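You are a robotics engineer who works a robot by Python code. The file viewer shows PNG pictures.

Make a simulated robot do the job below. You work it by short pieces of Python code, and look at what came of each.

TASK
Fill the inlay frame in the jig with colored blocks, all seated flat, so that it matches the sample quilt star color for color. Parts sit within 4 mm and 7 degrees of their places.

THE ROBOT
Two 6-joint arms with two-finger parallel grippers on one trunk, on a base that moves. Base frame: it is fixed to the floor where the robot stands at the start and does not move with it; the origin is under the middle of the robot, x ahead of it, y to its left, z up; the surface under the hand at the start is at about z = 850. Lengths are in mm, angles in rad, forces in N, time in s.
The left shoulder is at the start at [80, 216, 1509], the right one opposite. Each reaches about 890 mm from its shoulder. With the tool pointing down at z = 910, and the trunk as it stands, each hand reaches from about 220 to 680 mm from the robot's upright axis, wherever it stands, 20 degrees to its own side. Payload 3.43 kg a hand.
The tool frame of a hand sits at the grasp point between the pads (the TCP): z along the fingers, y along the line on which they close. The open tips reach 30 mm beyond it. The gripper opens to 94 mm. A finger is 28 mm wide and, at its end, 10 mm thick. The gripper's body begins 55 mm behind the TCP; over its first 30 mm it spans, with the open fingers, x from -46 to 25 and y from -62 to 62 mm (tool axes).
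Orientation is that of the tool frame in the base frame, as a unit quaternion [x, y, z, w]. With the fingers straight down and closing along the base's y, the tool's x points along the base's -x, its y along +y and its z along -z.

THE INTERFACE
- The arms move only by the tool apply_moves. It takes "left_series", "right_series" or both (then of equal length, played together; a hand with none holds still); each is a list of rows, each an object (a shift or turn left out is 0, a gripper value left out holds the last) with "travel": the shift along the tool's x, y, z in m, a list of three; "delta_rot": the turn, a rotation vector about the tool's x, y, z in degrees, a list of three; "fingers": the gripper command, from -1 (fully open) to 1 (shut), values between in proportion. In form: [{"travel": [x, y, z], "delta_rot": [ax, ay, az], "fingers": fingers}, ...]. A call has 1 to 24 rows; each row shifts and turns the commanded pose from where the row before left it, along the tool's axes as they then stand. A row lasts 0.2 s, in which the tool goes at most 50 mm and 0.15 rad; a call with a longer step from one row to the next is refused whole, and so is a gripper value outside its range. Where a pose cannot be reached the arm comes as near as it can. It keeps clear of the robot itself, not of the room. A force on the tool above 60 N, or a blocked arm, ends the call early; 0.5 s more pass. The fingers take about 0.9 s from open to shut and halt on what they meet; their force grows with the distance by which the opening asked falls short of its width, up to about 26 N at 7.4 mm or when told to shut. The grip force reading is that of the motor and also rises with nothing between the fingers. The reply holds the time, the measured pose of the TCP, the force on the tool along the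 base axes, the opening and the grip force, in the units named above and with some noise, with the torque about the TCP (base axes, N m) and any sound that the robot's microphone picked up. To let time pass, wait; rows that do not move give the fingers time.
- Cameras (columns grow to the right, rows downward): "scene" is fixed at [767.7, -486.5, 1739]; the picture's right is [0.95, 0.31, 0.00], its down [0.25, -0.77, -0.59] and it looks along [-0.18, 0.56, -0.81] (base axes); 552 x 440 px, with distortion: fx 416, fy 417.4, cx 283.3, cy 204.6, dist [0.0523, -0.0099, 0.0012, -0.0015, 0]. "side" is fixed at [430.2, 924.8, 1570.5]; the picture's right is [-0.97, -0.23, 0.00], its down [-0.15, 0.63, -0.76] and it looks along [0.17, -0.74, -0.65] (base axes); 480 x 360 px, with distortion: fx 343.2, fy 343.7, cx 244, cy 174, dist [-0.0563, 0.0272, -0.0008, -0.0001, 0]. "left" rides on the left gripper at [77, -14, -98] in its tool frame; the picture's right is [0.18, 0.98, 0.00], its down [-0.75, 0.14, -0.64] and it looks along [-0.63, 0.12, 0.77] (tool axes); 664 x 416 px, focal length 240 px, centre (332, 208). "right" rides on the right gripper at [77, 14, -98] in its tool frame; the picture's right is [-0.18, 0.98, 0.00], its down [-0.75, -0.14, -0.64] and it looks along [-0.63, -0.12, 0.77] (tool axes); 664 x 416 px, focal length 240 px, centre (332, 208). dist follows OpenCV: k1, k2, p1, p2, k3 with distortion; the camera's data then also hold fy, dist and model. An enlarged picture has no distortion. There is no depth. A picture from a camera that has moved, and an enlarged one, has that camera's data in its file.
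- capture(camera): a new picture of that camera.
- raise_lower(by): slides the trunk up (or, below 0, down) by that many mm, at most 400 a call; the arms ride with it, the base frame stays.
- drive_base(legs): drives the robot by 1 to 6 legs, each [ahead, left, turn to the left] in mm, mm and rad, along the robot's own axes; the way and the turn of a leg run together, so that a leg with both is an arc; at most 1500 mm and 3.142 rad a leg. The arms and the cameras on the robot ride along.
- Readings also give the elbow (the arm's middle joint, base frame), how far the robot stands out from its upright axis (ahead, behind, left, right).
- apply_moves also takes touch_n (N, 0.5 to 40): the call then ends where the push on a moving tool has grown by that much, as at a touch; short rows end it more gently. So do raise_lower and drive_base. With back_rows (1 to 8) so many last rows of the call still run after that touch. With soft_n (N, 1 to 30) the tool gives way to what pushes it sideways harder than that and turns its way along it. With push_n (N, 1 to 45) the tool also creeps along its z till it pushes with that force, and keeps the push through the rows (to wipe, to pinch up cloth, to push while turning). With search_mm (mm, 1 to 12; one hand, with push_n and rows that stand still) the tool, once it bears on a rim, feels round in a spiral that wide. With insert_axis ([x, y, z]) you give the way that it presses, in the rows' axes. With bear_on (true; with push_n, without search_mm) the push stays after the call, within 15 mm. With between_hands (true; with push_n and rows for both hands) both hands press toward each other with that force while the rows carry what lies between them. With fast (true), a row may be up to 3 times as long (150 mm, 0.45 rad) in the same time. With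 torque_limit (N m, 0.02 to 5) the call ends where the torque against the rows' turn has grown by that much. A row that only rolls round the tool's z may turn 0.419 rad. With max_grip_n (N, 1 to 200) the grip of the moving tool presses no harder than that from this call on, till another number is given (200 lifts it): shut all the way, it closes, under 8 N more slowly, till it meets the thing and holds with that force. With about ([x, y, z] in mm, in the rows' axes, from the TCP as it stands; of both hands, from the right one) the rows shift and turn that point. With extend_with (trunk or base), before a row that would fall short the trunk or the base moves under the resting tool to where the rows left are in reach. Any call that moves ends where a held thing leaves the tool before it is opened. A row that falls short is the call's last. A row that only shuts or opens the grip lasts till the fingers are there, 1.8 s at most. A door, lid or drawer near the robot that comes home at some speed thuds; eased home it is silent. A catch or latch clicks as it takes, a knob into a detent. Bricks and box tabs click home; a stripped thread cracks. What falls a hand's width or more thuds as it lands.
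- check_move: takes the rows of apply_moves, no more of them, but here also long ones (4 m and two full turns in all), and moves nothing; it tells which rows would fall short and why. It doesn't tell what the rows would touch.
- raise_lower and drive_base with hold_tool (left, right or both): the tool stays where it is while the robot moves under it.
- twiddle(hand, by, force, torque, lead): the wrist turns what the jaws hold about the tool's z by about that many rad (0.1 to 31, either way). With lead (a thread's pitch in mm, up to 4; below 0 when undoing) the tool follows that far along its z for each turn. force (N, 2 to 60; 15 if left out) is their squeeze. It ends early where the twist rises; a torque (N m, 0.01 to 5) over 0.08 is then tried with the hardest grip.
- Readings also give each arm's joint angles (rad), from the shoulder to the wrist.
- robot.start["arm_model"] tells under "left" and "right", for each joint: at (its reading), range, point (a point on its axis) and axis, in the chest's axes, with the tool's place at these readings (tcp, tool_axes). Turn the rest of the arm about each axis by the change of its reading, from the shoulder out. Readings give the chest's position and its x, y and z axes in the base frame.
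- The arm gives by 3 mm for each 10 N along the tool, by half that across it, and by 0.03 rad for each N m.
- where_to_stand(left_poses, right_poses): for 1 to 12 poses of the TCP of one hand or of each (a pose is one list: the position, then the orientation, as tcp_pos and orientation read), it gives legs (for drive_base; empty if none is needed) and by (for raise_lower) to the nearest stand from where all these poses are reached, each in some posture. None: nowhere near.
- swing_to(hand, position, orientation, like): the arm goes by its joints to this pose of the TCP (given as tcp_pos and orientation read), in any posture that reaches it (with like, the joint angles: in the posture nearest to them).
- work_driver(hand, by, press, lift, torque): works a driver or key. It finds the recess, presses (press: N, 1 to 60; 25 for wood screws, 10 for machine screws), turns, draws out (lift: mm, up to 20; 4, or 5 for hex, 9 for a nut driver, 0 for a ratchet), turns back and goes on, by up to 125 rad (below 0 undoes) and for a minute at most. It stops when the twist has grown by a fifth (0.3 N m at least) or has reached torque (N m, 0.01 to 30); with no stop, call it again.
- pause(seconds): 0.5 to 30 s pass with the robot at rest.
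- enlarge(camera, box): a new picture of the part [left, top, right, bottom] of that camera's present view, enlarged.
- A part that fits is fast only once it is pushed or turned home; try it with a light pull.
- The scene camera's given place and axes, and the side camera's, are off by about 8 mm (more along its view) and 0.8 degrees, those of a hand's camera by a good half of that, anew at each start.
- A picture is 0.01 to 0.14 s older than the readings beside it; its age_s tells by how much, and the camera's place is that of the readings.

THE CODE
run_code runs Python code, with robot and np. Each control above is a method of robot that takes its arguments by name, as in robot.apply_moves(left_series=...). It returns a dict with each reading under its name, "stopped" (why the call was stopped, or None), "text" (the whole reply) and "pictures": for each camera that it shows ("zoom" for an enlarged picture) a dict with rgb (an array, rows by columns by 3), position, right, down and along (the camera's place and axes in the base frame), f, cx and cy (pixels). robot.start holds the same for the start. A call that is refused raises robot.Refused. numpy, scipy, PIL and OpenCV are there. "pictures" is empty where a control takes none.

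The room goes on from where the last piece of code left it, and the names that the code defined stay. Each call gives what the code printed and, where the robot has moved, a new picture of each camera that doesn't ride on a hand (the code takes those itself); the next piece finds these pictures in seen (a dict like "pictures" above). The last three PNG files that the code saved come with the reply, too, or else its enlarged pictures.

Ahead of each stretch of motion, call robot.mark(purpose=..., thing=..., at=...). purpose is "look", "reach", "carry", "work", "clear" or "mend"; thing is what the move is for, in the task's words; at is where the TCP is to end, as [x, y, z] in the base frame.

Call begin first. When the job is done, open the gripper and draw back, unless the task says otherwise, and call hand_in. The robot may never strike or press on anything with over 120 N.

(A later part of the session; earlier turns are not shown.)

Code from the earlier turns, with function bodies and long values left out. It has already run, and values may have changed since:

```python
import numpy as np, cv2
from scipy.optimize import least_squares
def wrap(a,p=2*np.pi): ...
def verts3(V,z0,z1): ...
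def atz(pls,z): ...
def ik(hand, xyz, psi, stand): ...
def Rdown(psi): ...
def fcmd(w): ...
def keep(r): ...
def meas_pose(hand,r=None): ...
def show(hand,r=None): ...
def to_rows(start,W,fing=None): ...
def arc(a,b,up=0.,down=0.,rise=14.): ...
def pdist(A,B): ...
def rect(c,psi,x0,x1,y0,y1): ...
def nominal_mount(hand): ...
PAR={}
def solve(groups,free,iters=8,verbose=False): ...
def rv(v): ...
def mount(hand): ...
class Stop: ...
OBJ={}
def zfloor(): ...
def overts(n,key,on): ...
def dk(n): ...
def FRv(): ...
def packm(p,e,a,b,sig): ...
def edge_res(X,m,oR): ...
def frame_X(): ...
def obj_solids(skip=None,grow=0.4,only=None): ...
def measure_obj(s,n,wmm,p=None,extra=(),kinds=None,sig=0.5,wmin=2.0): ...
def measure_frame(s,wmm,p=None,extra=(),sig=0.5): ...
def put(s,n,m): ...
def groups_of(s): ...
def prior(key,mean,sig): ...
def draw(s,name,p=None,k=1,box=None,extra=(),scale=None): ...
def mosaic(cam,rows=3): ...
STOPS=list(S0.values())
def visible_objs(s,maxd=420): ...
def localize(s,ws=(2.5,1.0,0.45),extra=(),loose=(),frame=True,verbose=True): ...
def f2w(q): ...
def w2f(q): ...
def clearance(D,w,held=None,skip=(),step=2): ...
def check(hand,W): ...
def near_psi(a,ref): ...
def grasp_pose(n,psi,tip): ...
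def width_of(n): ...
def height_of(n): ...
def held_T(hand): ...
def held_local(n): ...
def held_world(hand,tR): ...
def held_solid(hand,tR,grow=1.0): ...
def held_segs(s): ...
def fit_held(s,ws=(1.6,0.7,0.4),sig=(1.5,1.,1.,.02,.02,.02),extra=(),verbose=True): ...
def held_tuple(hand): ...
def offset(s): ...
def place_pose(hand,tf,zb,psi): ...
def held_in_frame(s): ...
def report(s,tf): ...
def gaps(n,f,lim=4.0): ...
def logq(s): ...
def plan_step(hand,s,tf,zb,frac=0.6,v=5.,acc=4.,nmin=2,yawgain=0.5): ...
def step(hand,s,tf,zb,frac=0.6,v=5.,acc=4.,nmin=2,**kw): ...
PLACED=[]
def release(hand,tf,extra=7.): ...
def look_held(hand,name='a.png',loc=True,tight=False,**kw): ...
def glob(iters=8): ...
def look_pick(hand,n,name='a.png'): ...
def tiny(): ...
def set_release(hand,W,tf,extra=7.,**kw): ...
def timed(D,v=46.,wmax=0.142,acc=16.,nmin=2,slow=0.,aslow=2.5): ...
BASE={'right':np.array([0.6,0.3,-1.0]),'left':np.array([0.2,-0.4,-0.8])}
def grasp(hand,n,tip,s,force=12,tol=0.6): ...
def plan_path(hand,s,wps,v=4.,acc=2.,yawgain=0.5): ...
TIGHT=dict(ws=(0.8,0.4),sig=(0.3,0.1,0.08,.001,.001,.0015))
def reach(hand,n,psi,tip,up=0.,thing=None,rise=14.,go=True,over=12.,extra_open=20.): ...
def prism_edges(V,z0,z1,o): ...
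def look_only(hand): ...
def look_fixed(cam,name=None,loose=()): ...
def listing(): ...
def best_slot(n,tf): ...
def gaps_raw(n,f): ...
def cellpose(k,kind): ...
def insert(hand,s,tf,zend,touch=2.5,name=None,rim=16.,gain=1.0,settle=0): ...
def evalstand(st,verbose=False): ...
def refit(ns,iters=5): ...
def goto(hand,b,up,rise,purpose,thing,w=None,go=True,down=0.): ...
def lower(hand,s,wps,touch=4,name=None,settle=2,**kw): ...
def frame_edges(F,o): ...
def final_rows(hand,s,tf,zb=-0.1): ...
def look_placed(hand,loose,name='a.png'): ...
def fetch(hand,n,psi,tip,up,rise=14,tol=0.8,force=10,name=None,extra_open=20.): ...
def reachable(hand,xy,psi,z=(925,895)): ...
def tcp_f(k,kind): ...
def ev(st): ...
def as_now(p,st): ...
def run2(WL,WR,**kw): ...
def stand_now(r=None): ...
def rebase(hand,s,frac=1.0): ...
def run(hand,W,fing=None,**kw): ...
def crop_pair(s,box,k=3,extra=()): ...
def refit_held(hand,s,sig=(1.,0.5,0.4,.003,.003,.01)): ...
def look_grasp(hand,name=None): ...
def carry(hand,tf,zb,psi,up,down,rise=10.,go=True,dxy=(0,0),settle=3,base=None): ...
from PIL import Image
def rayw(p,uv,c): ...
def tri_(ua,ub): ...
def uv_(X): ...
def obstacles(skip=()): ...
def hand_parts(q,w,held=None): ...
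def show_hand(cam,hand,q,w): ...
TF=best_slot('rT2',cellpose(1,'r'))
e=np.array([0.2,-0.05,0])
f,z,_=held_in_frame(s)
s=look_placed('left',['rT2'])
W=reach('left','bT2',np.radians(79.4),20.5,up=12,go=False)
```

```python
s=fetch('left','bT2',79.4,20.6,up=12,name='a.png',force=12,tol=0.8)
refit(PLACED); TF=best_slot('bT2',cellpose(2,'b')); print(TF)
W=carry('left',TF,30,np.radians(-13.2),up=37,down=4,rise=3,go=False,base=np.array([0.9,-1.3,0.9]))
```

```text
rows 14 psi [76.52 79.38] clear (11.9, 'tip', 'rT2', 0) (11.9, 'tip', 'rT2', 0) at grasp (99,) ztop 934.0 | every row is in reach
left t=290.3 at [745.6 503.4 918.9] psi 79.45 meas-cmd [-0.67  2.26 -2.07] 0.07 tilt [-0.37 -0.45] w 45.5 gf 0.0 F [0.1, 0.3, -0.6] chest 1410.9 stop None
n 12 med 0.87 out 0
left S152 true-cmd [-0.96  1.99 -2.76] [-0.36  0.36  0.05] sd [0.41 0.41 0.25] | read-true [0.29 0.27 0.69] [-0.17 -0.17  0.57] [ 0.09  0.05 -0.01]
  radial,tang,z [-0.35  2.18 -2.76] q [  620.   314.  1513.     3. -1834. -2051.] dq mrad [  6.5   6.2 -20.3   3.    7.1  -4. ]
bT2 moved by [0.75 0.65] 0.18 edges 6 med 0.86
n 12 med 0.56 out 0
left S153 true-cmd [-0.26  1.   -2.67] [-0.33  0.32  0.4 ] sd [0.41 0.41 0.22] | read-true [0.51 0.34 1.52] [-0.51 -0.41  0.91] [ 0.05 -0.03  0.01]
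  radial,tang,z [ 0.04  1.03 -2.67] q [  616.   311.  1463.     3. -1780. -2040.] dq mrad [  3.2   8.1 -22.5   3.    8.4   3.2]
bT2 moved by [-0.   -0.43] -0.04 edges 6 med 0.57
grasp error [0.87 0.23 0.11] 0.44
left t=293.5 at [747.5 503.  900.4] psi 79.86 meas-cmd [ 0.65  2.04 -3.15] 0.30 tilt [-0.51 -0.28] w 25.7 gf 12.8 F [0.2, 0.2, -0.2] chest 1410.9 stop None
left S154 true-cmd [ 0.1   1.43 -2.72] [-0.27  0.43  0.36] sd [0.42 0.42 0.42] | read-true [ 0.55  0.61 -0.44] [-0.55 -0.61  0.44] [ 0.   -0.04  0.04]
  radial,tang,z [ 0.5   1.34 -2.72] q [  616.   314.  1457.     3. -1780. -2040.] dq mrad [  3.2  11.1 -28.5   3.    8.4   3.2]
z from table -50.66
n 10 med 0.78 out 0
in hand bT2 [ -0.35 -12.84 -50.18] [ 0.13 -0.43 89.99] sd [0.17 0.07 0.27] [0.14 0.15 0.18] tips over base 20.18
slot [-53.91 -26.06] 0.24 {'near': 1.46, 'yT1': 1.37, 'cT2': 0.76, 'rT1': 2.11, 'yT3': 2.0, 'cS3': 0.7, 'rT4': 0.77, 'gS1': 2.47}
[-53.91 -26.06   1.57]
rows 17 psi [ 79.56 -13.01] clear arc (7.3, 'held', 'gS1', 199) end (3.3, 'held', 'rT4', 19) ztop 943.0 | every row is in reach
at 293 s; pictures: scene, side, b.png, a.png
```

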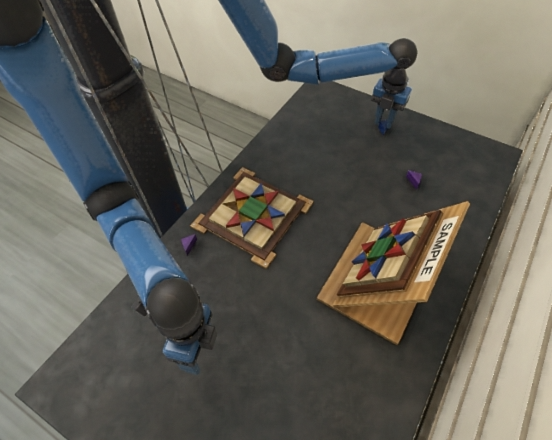

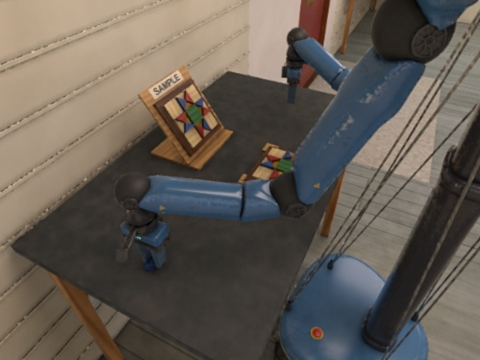

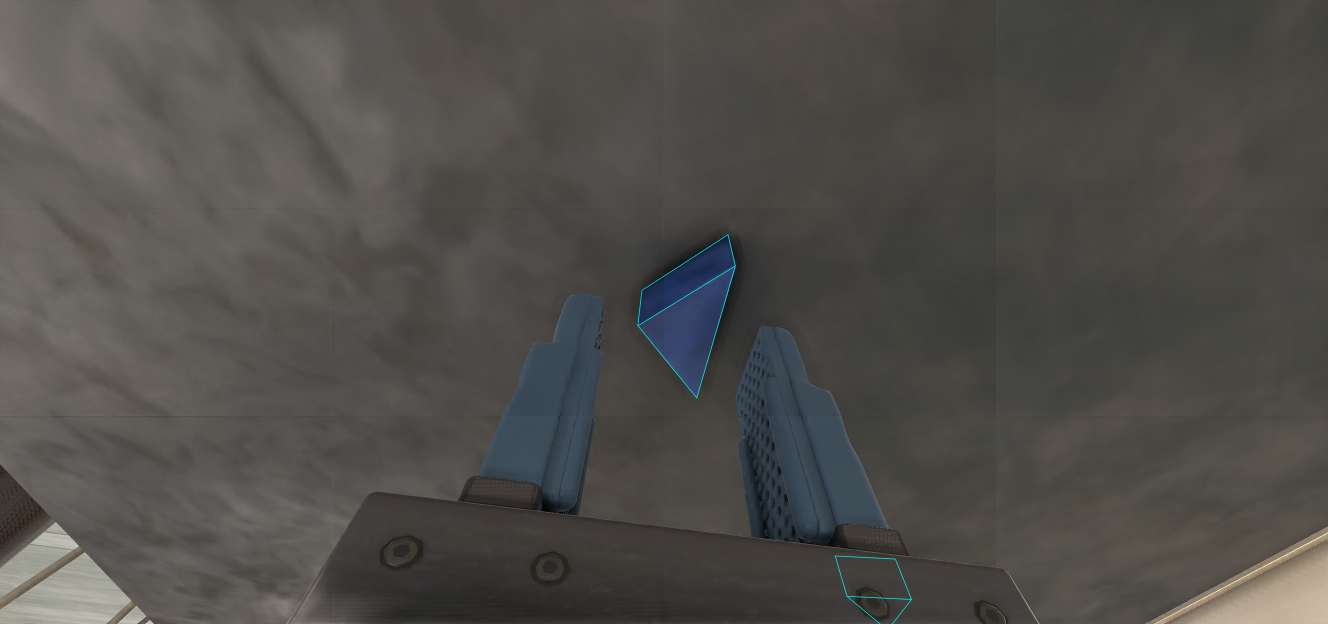

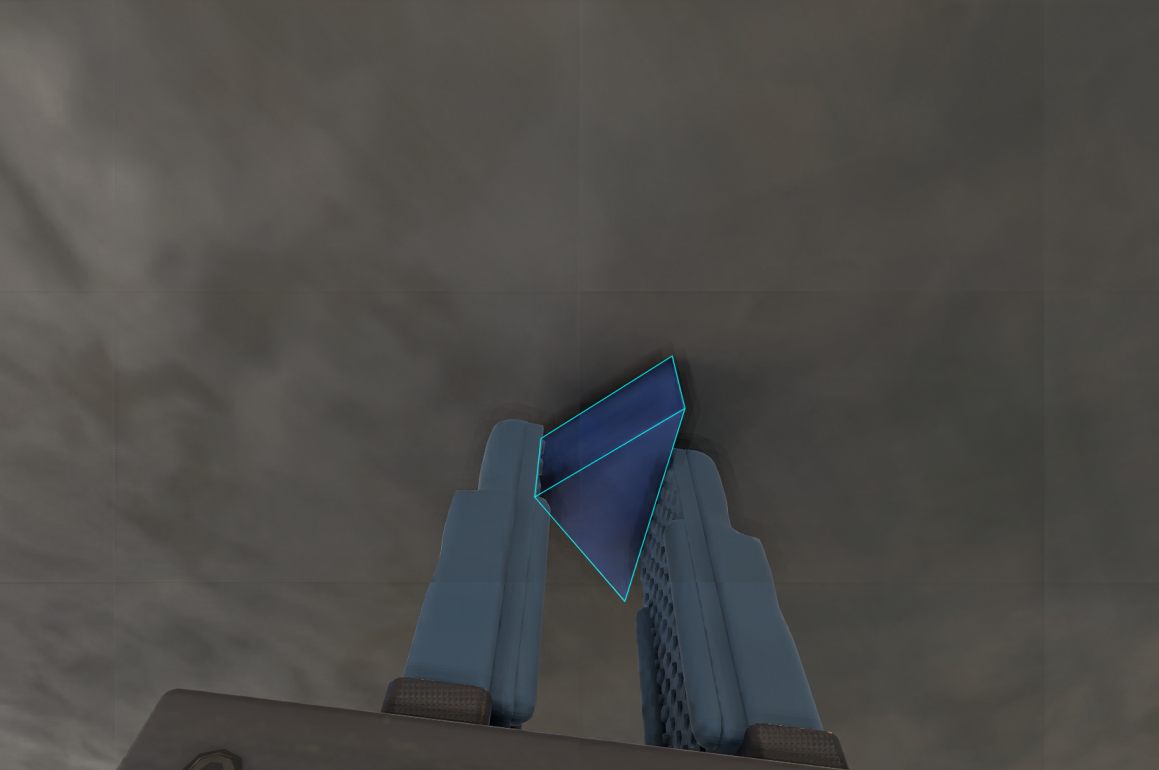

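```python
W=carry('left',TF,30,np.radians(-13.2),up=37,down=4,rise=3,base=np.array([0.9,-1.3,0.9]))
s=look_held('left',name='a.png',**TIGHT); report(s,TF); STOPS.append(s)
```

```text
rows 17 psi [ 79.56 -13.01] clear arc (7.3, 'held', 'gS1', 199) end (3.3, 'held', 'rT4', 19) ztop 943.0 | every row is in reach
left t=297.5 at [430.2  80.4 937.7] psi -12.52 meas-cmd [1.35 0.39 2.12] 0.50 tilt [-0.02 -0.23] w 25.7 gf 13.2 F [0.0, 0.7, -0.8] chest 1410.9 stop None
n 10 med 0.66 out 0
in hand bT2 [ -0.36 -12.83 -50.21] [ 0.15 -0.44 90.07] sd [0.07 0.04 0.08] [0.05 0.06 0.08] tips over base 20.21
n 92 med 0.88 out 6
left S155 true-cmd [0.62 0.15 0.91] [-0.3   0.18  0.51] sd [0.04 0.03 0.03] | read-true [0.73 0.24 1.22] [0.23 1.09 0.04] [-0.03 -0.01 -0.  ]
held at [-54.5  -24.99] err [-0.59  1.07  0.59] base over floor 30.05 corners [29.97 29.91 30.2 ]
gaps {'near': 0.87, 'yT1': 0.84, 'cT2': -0.59, 'rT1': 3.46, 'yT3': 3.36, 'cS3': 1.51, 'rT4': 0.6, 'gS1': 3.07}
  radial,tang,z [0.1  0.63 0.91] q [ -831.   -79.  2063.     5. -1981. -2206.] dq mrad [11.5 -1.7  1.3  5.   3.4 -2.4]
at 298 s; pictures: scene, side, a.png
```

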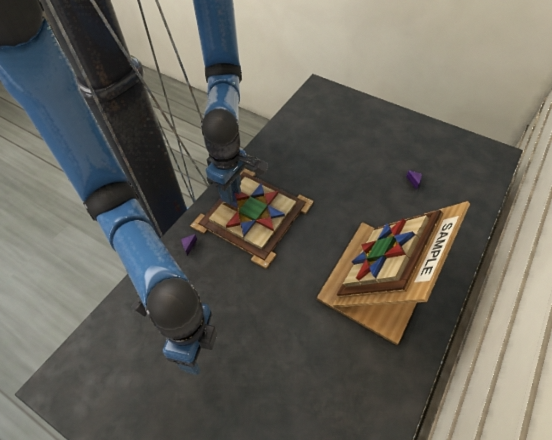

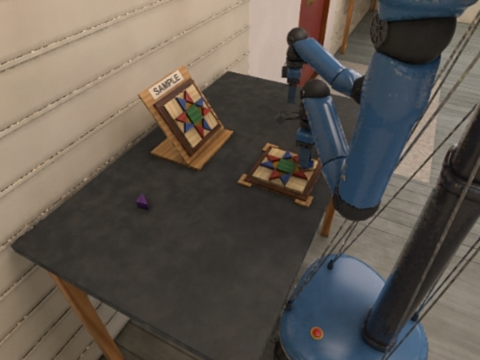

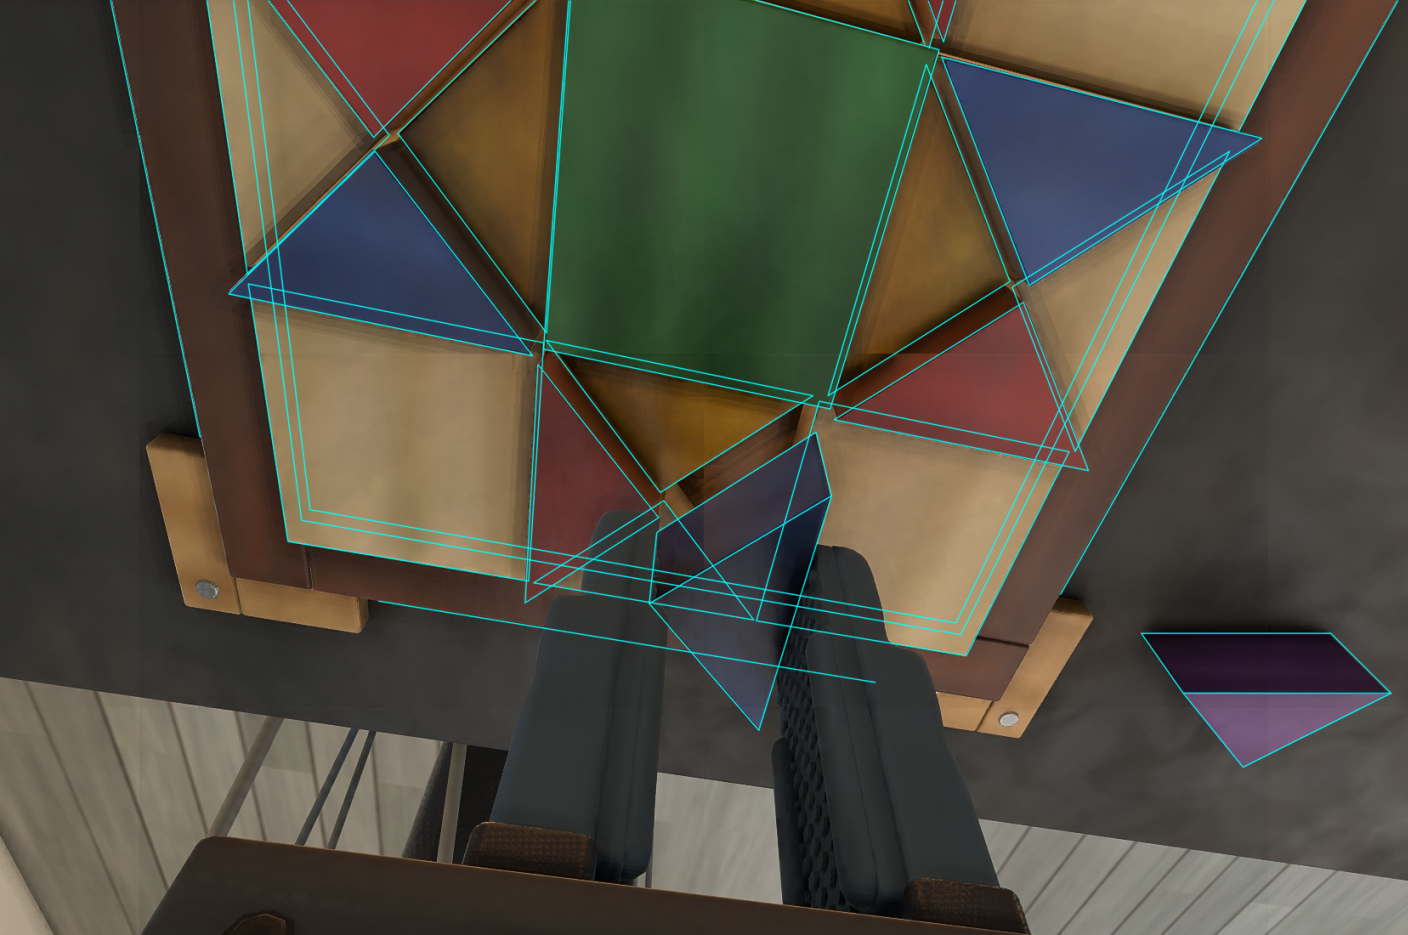

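```python
e=np.array([-0.15,0.1,0])
s=lower('left',s,[(TF+e,27.3),(TF+e,18.3)],touch=2.5,v=4,settle=1)
```

```text
path [  0.28  -1.07 -11.75] -0.34 5
left t=298.9 at [429.1  79.  925.4] psi -12.97 meas-cmd [-0.03  0.06  1.58] 0.38 tilt [-0.14 -0.21] w 25.7 gf 12.6 F [-1.2, 0.2, -0.4] chest 1410.9 stop None
n 10 med 0.68 out 0
in hand bT2 [ -0.34 -12.83 -50.23] [ 0.18 -0.45 90.13] sd [0.07 0.04 0.08] [0.05 0.06 0.07] tips over base 20.23
n 88 med 1.06 out 5
left S156 true-cmd [ 0.07 -1.29  0.55] [-0.28  0.2   0.34] sd [0.03 0.03 0.03] | read-true [-0.1   1.35  1.03] [0.54 0.48 0.62] [0.07 0.02 0.07]
held at [-54.3  -27.48] err [-0.39 -1.42  0.14] base over floor 17.91 corners [17.85 17.77 18.06]
gaps {'near': 1.07, 'yT1': 2.61, 'cT2': 1.44, 'rT1': 1.03, 'yT3': 0.96, 'cS3': -0.78, 'rT4': 2.1, 'gS1': 2.86}
  radial,tang,z [ 1.21 -0.45  0.55] q [ -834.   -82.  2026.     5. -1941. -2210.] dq mrad [ 9.   1.5 -3.8  5.   5.3 -1. ]
at 299 s; pictures: scene, side, z.png
```

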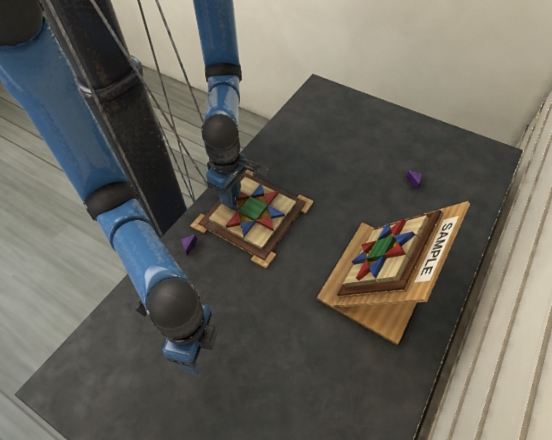

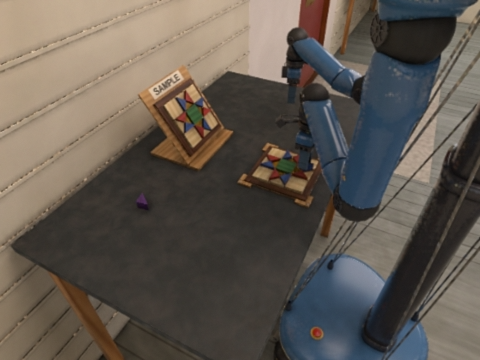

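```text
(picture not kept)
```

```python
f,z,_=held_in_frame(s)
s=lower('left',s,[(f+[0.3,0.55,0],17.2)],touch=None,v=2,settle=1)
```

```text
path [ 0.42  0.47 -0.71] 0.0 2
left t=299.8 at [429.6  79.6 925.1] psi -12.97 meas-cmd [0.05 0.19 1.99] 0.38 tilt [-0.14 -0.21] w 25.7 gf 12.4 F [0.1, -0.8, -0.5] chest 1410.9 stop None
n 10 med 0.75 out 0
in hand bT2 [ -0.34 -12.83 -50.25] [ 0.2  -0.46 90.19] sd [0.07 0.04 0.08] [0.05 0.06 0.07] tips over base 20.25
n 92 med 1.19 out 7
left S157 true-cmd [ 0.41 -0.56  0.75] [-0.31  0.19  0.34] sd [0.03 0.03 0.03] | read-true [-0.36  0.75  1.24] [-0.46  0.68 -0.31] [-0.07 -0.06  0.07]
held at [-53.81 -26.16] err [ 0.1  -0.1   0.21] base over floor 17.39 corners [17.32 17.23 17.54]
gaps {'near': 1.56, 'yT1': 1.3, 'cT2': 0.84, 'rT1': 2.1, 'yT3': 2.0, 'cS3': 0.51, 'rT4': 0.83, 'gS1': 2.37}
  radial,tang,z [0.67 0.16 0.75] q [ -831.   -84.  2028.     5. -1939. -2215.] dq mrad [10.2  0.7 -0.7  5.   5.  -4.2]
at 300 s; pictures: scene, side, z.png
```

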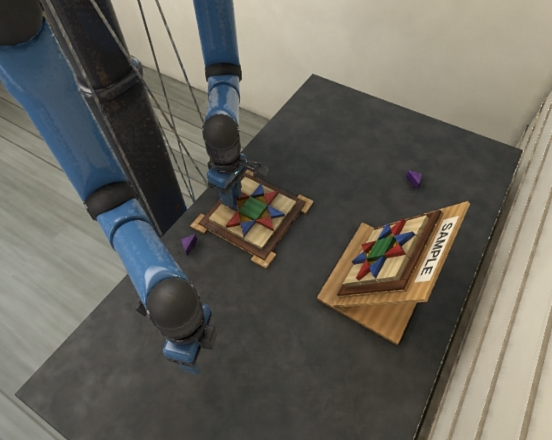

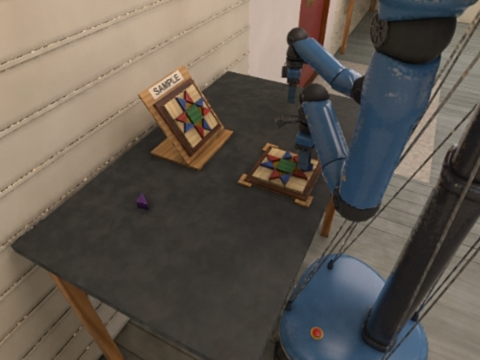

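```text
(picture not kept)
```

```python
s=insert('left',s,TF+[0.2,0.1,0],6.8,touch=2.5,gain=0.6,name='a.png',settle=1)
```

```text
insert [0.09 0.1 ] -0.0 [16.8 15.6 14.2 12.   9.   6.8]
left t=301.3 at [431.3  78.6 913.7] psi -12.97 meas-cmd [ 1.67 -0.91  1.18] 0.38 tilt [-0.14 -0.21] w 25.7 gf 12.7 F [-0.1, 0.2, 0.3] chest 1410.9 stop None
n 8 med 0.62 out 0
in hand bT2 [ -0.4  -12.84 -50.27] [ 0.21 -0.46 90.21] sd [0.08 0.05 0.08] [0.06 0.06 0.07] tips over base 20.27
n 100 med 1.31 out 12
left S158 true-cmd [ 0.86 -0.74  1.67] [-0.32  0.16  0.34] sd [0.02 0.02 0.03] | read-true [ 0.81 -0.17 -0.5 ] [ 0.35  0.92 -1.37] [-0.01 -0.05  0.03]
held at [-53.32 -26.13] err [ 0.39 -0.17  0.22] base over floor 7.7 corners [7.64 7.53 7.88]
gaps {'near': 2.05, 'yT1': 0.93, 'cT2': 1.16, 'rT1': 2.13, 'yT3': 2.03, 'cS3': 0.53, 'rT4': 0.74, 'gS1': 1.88}
  radial,tang,z [1.02 0.49 1.67] q [ -829.   -91.  2002.     5. -1909. -2215.] dq mrad [11.8  1.  -0.   5.   1.  -3.8]
at 301 s; pictures: scene, side, a.png
```

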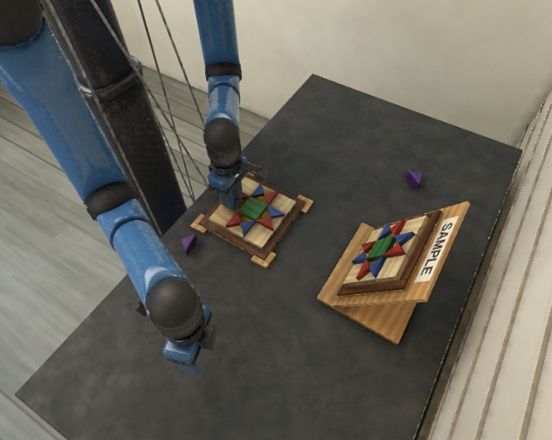

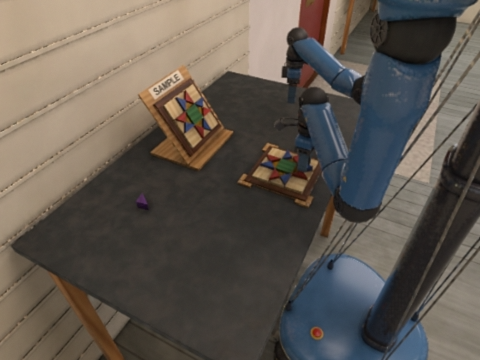

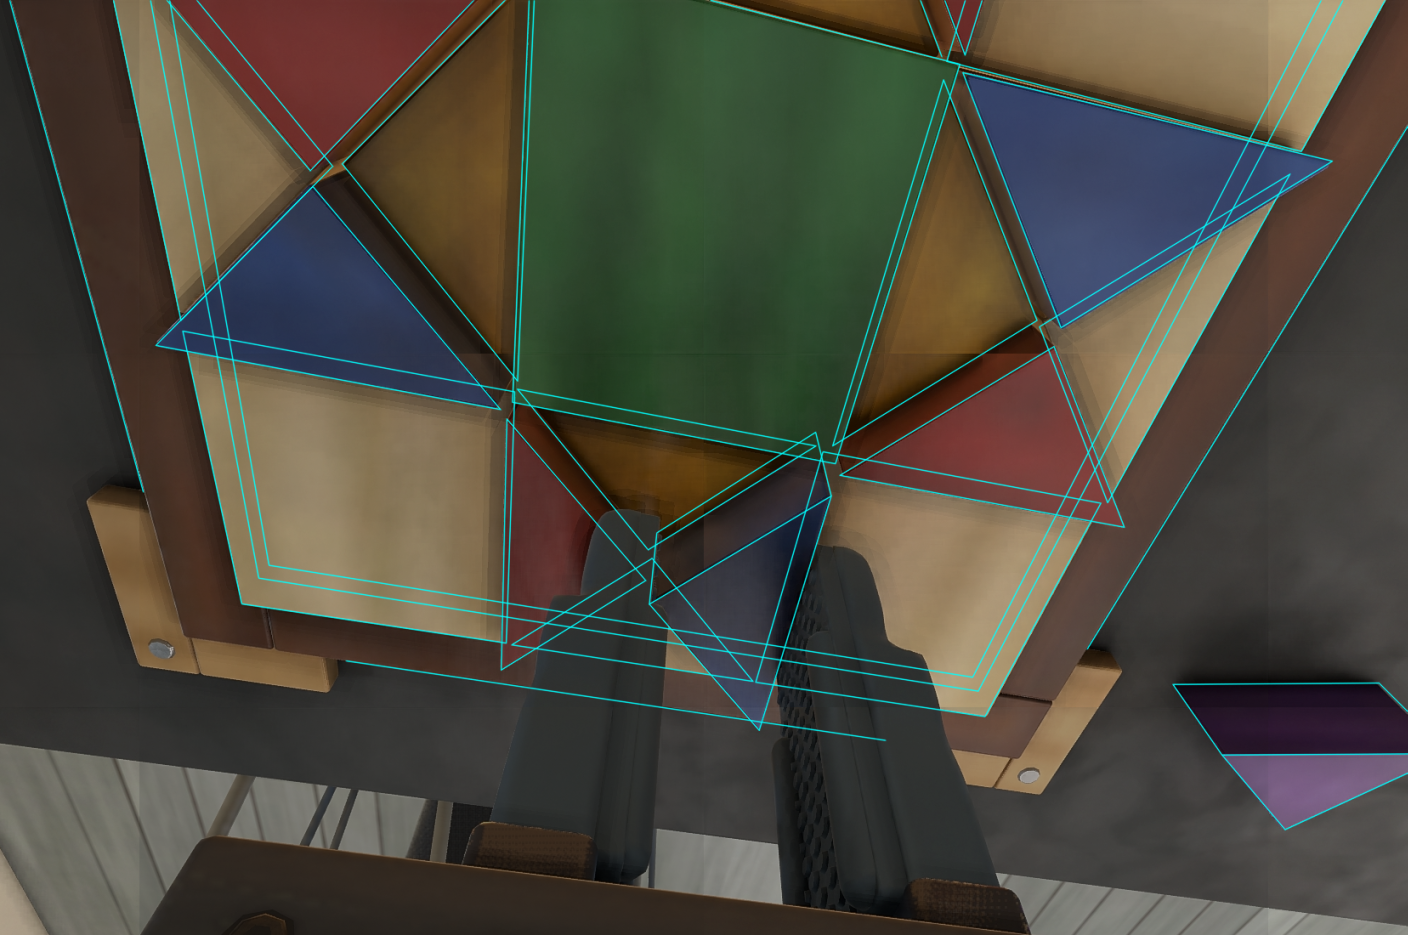

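```python
f,z,_=held_in_frame(s); release('left',f,extra=8)
s=look_placed('left',['bT2'])
goto('left',[640,430,945,np.radians(10)],up=14,rise=2,purpose='clear',thing='blue triangle',w=60,go=False)
```

```text
left t=302.1 at [431.4  78.5 913.4] psi -12.97 meas-cmd [ 1.77 -1.01  0.88] 0.38 tilt [-0.14 -0.21] w 34.5 gf 0.0 F [0.0, -0.3, -0.1] chest 1410.9 stop None
n 110 med 1.15 out 11
left S159 true-cmd [ 1.01 -0.9   1.4 ] [-0.3   0.16  0.34] sd [0.02 0.02 0.02] | read-true [ 0.76 -0.11 -0.52] [ 0.4   0.99 -1.39] [-0.03 -0.05  0.03]
  radial,tang,z [1.23 0.57 1.4 ] q [ -829.   -89.  2002.     5. -1908. -2217.] dq mrad [11.8  3.  -0.   5.   2.  -5.8]
bT2 at [-52.81 -26.23] 0.57 {'near': 2.55, 'yT1': 0.62, 'cT2': 1.56, 'rT1': 2.08, 'yT3': 1.97, 'cS3': 0.38, 'rT4': 1.14, 'gS1': 1.38} edges 4 1.19
rows 13 (14.4, 'tip', 'bT2', 0) left hand would fall short: row 10, 11, 12 (row 10: joint 5, 6 at its end (1 is at the shoulder); short by 19.0 mm and 0.017 rad; no clear posture reaches the last pose from here; it does with the base 100.0 mm ahead and 0.0 to the left; it does with the tool turned by [0.262, 0.052, 0.0] rad about
at 302 s; pictures: scene, side, a.png
```

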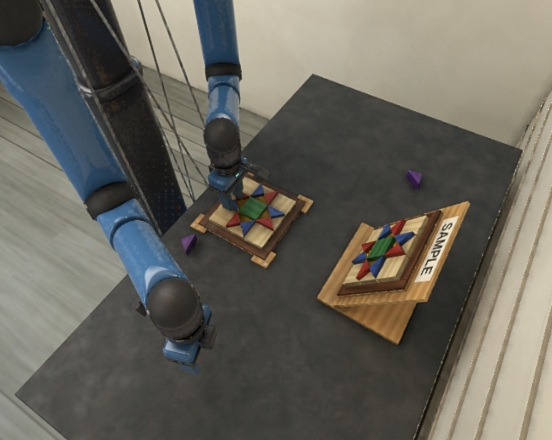

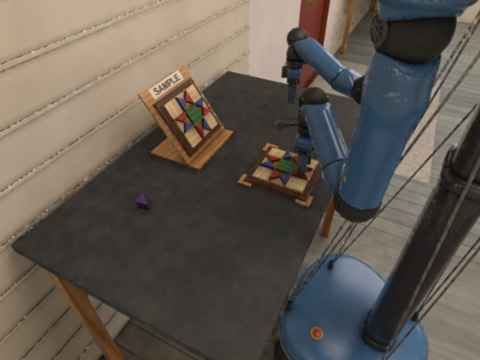

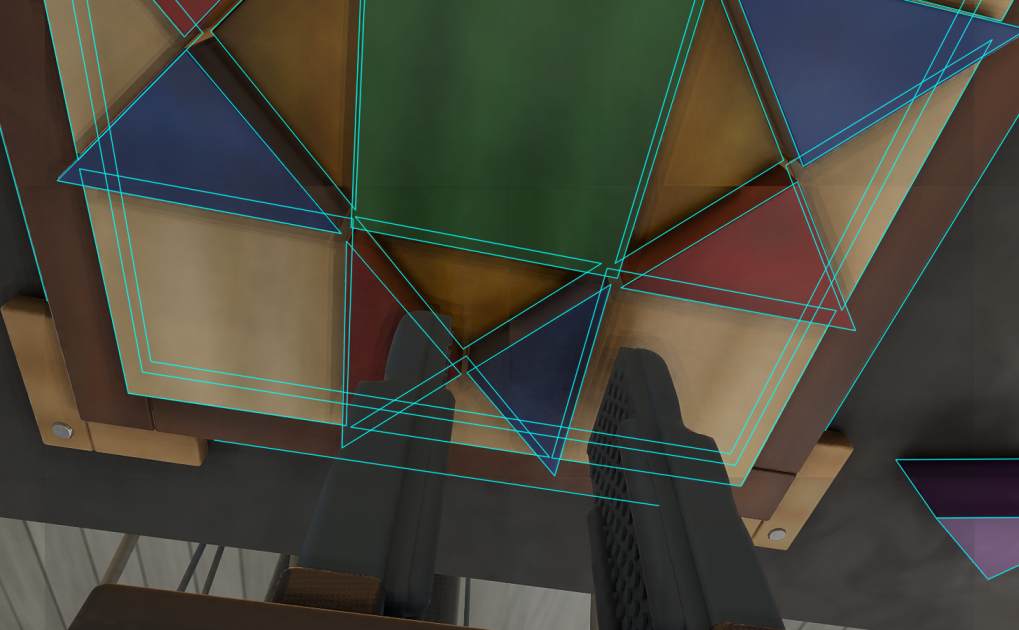

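```python
goto('left',[620,500,938,np.radians(60)],up=14,rise=2,purpose='clear',thing='blue triangle',w=60)
sa=look_fixed('scene',name='b.png'); sb=look_fixed('side',name='c.png')
a=robot.enlarge(camera='scene',box=[330,195,450,305])['pictures']['zoom']['rgb']
b=robot.enlarge(camera='scene',box=[190,160,315,270])['pictures']['zoom']['rgb']
h=min(a.shape[0],b.shape[0]); Image.fromarray(np.hstack([a[:h],b[:h]])).resize((int((a.shape[1]+b.shape[1])*1.4),int(h*1.4))).save('a.png')
```

```text
rows 14 (14.4, 'tip', 'bT2', 0) every row is in reach
left t=305.2 at [621.8 500.8 936.3] psi 60.00 meas-cmd [ 1.8  0.8 -1.7] 0.00 tilt [-0.41 -0.9 ] w 59.4 gf 0.0 F [-0.3, -0.5, -0.1] chest 1410.9 stop None
at 305 s; pictures: scene, side, b.png, c.png, a.png
```

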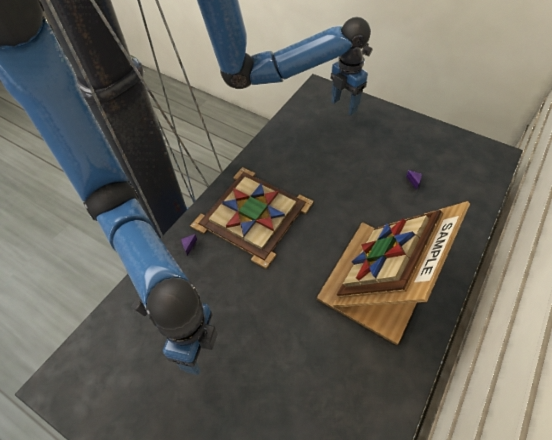

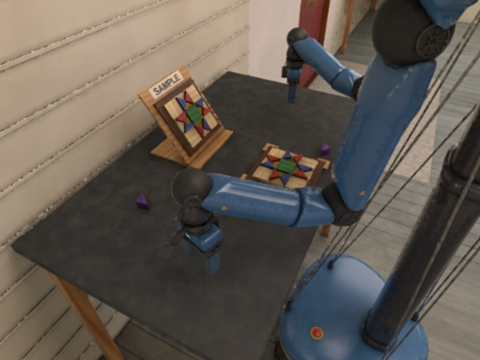

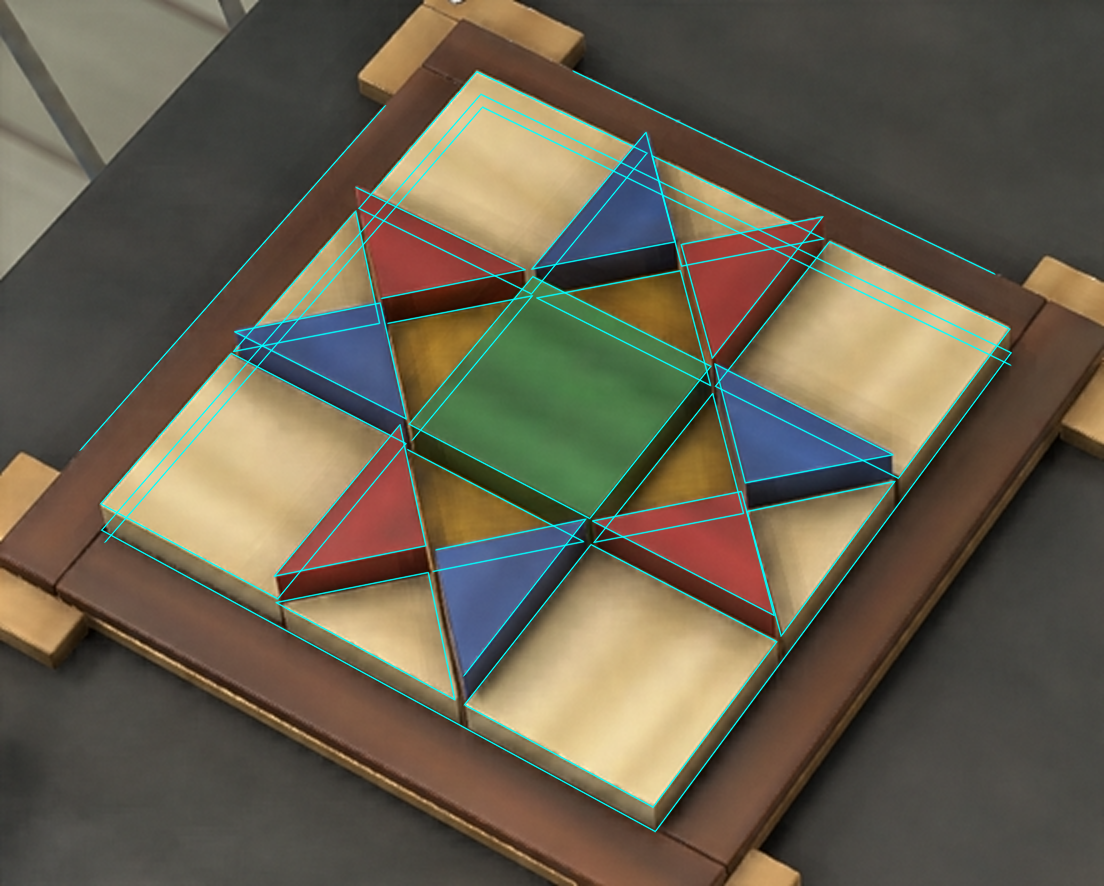

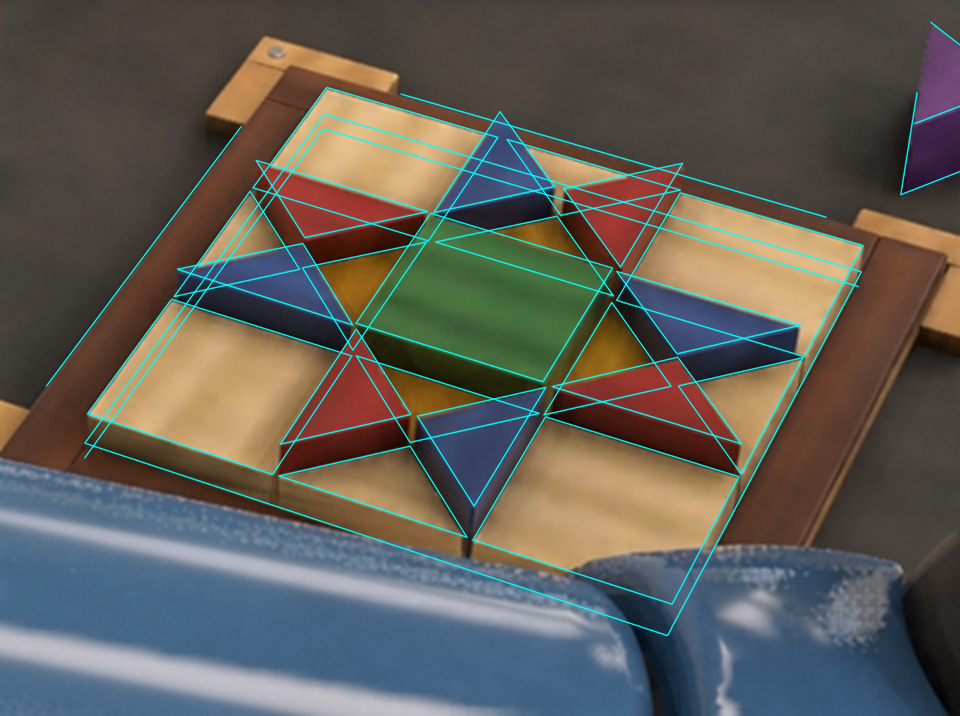

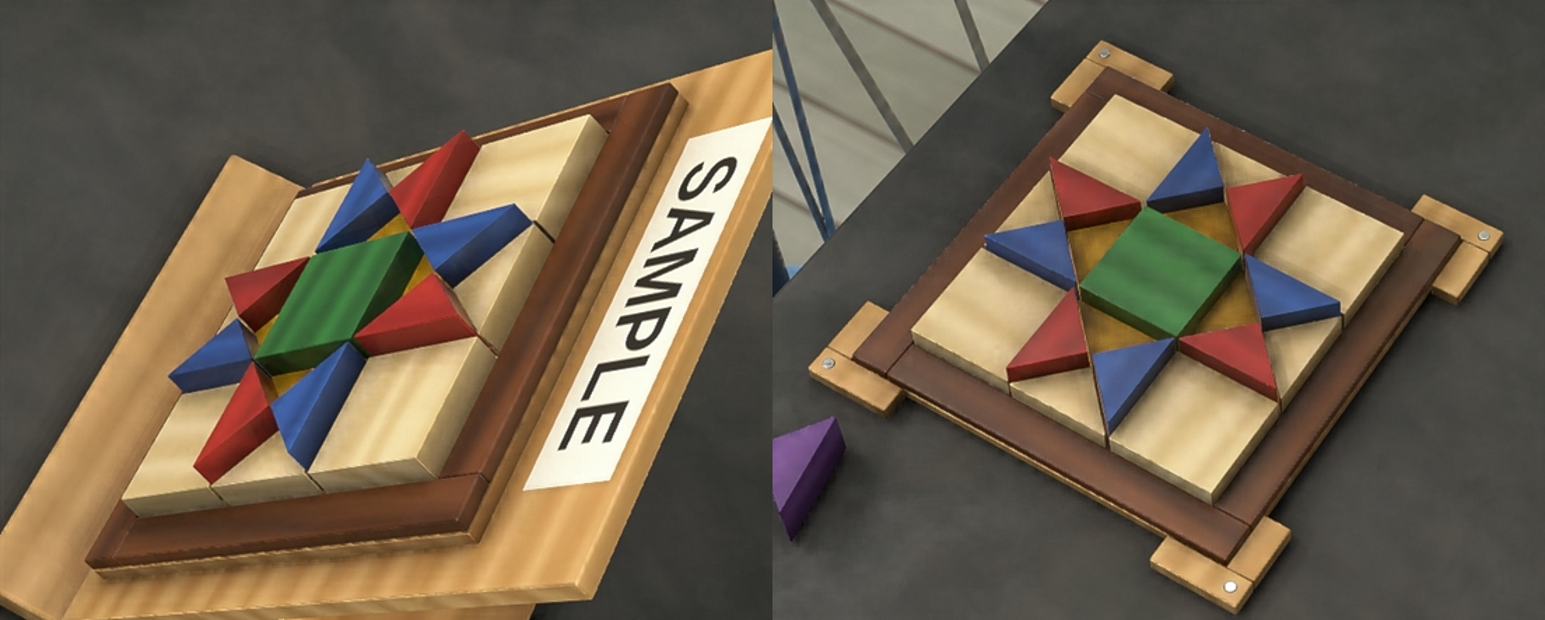

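```python
refit(PLACED)
noms=[('S',np.array([a,b,0.])) for a,b in [(0,0),(54,54),(54,-54),(-54,54),(-54,-54)]]+[(c,np.array(cellpose(k,c))) for k in range(4) for c in 'cybr']
worst=[0,0,0]
for n in PLACED:
    f=w2f(PAR[OBJ[n][0]]); cand=[(np.linalg.norm(f[:2]-p[:2]),c,p) for c,p in noms if (c=='S')==(n[1]=='S') and (c=='S' or c==n[0])]
    d,c,p=min(cand,key=lambda x:x[0]); da=np.degrees(wrap(f[2]-p[2],np.pi/2 if c=='S' else 2*np.pi))
    k=(n,)+OBJ[n]; V,z0,z1=overts(*k); ms=[(st.meas.get(k),st) for st in (sa,sb) if st.meas.get(k) is not None]
    def rs(x): return np.concatenate([edge_res(verts3(V+x[:2],z0+x[2],z1+x[2]),m,st.oR()) for m,st in ms]+[x[:2]/0.3])
    r=least_squares(rs,np.zeros(3),loss='soft_l1'); worst=np.maximum(worst,[d,abs(da),abs(r.x[2])])
    print(n,'off %.1f mm turn %.1f deg height %+.1f mm'%(d,da,r.x[2]),'edges',(len(r.fun)-2)//2)
print(len(PLACED),worst)
now=robot.capture(camera='scene')['pictures']['scene']['rgb']; st0=robot.start['pictures']['scene']['rgb']
Image.fromarray(np.hstack([st0,now])).resize((1656,660)).save('a.png'); show('left'); show('right')
```

```text
cS3 off 0.7 mm turn 0.2 deg height -0.3 mm edges 7
cS4 off 0.6 mm turn -0.0 deg height -0.2 mm edges 6
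cS1 off 0.7 mm turn 0.0 deg height -0.0 mm edges 6
cT1 off 0.3 mm turn 0.4 deg height -0.0 mm edges 4
yT4 off 1.1 mm turn -0.3 deg height -0.5 mm edges 3
bT3 off 0.3 mm turn -0.5 deg height -0.5 mm edges 7
cT2 off 0.1 mm turn 0.1 deg height -0.2 mm edges 5
yT1 off 1.2 mm turn 0.0 deg height -0.2 mm edges 3
cS2 off 0.5 mm turn 0.4 deg height +0.1 mm edges 7
cT3 off 0.1 mm turn 0.1 deg height -0.0 mm edges 4
cT4 off 1.1 mm turn -0.1 deg height -0.2 mm edges 4
yT2 off 0.5 mm turn -0.0 deg height -0.0 mm edges 2
yT3 off 0.6 mm turn 0.0 deg height -0.1 mm edges 3
gS1 off 1.3 mm turn -0.1 deg height -0.4 mm edges 9
bT4 off 0.1 mm turn 0.3 deg height -0.2 mm edges 6
rT1 off 0.4 mm turn 0.2 deg height -0.5 mm edges 7
rT4 off 0.2 mm turn 0.9 deg height -0.5 mm edges 6
rT3 off 0.6 mm turn -0.0 deg height -0.6 mm edges 6
bT1 off 0.8 mm turn 0.4 deg height -0.6 mm edges 6
rT2 off 0.1 mm turn 0.6 deg height -0.4 mm edges 6
bT2 off 1.6 mm turn 0.6 deg height -0.6 mm edges 6
21 [1.63 0.86 0.6 ]
left t=305.2 at [621.8 500.8 936.3] psi 60.00 meas-cmd [ 1.8  0.8 -1.7] 0.00 tilt [-0.41 -0.9 ] w 59.4 gf 0.0 F [-0.3, -0.5, -0.1] chest 1410.9 stop None
right t=305.2 at [ 522.7 -298.8  944.1] psi -174.73 meas-cmd [2.7 1.2 2.1] 0.27 tilt [0.11 0.12] w 59.7 gf 0.1 F [0.3, -0.5, -0.5] chest 1410.9 stop None
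at 305 s; pictures: a.png
```

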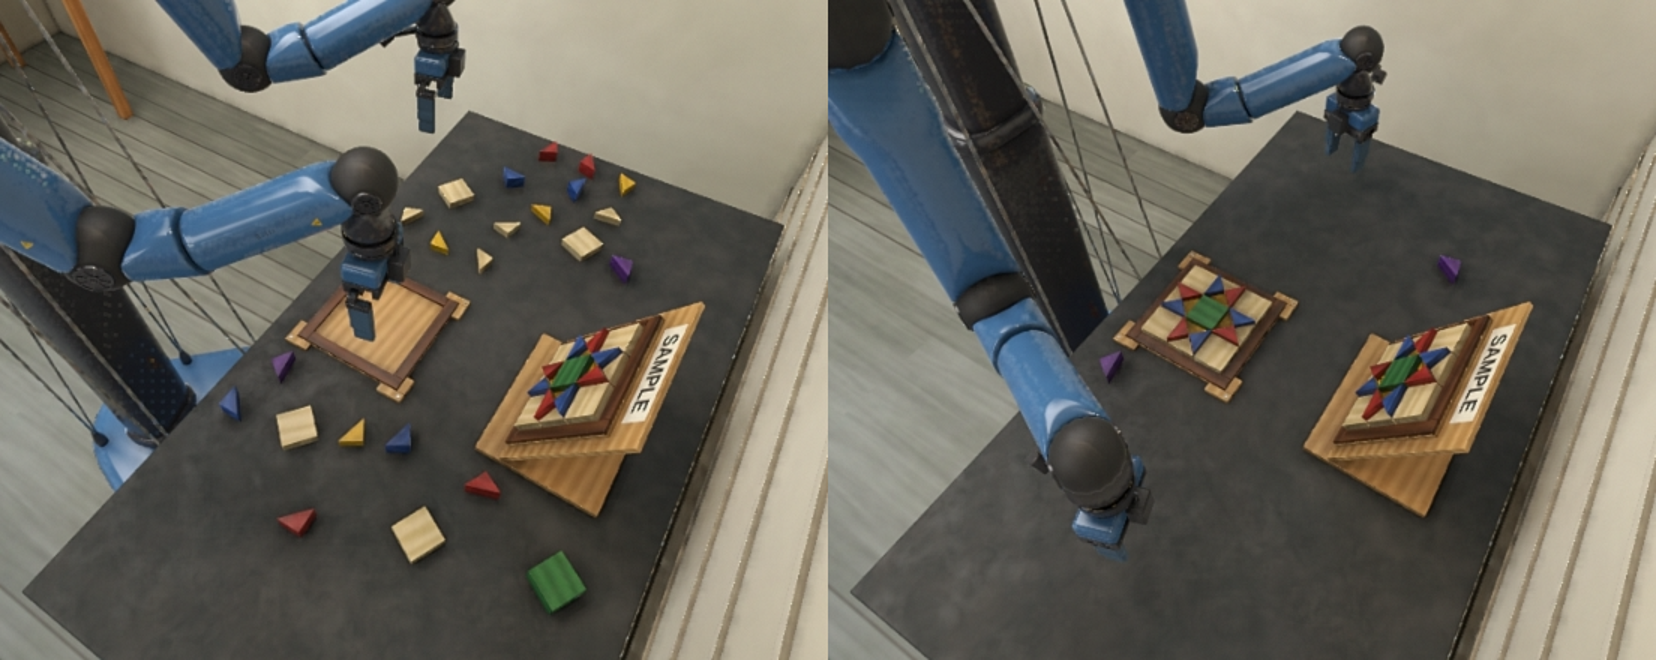

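Request:
hand_in()

```text
Handed in.
```

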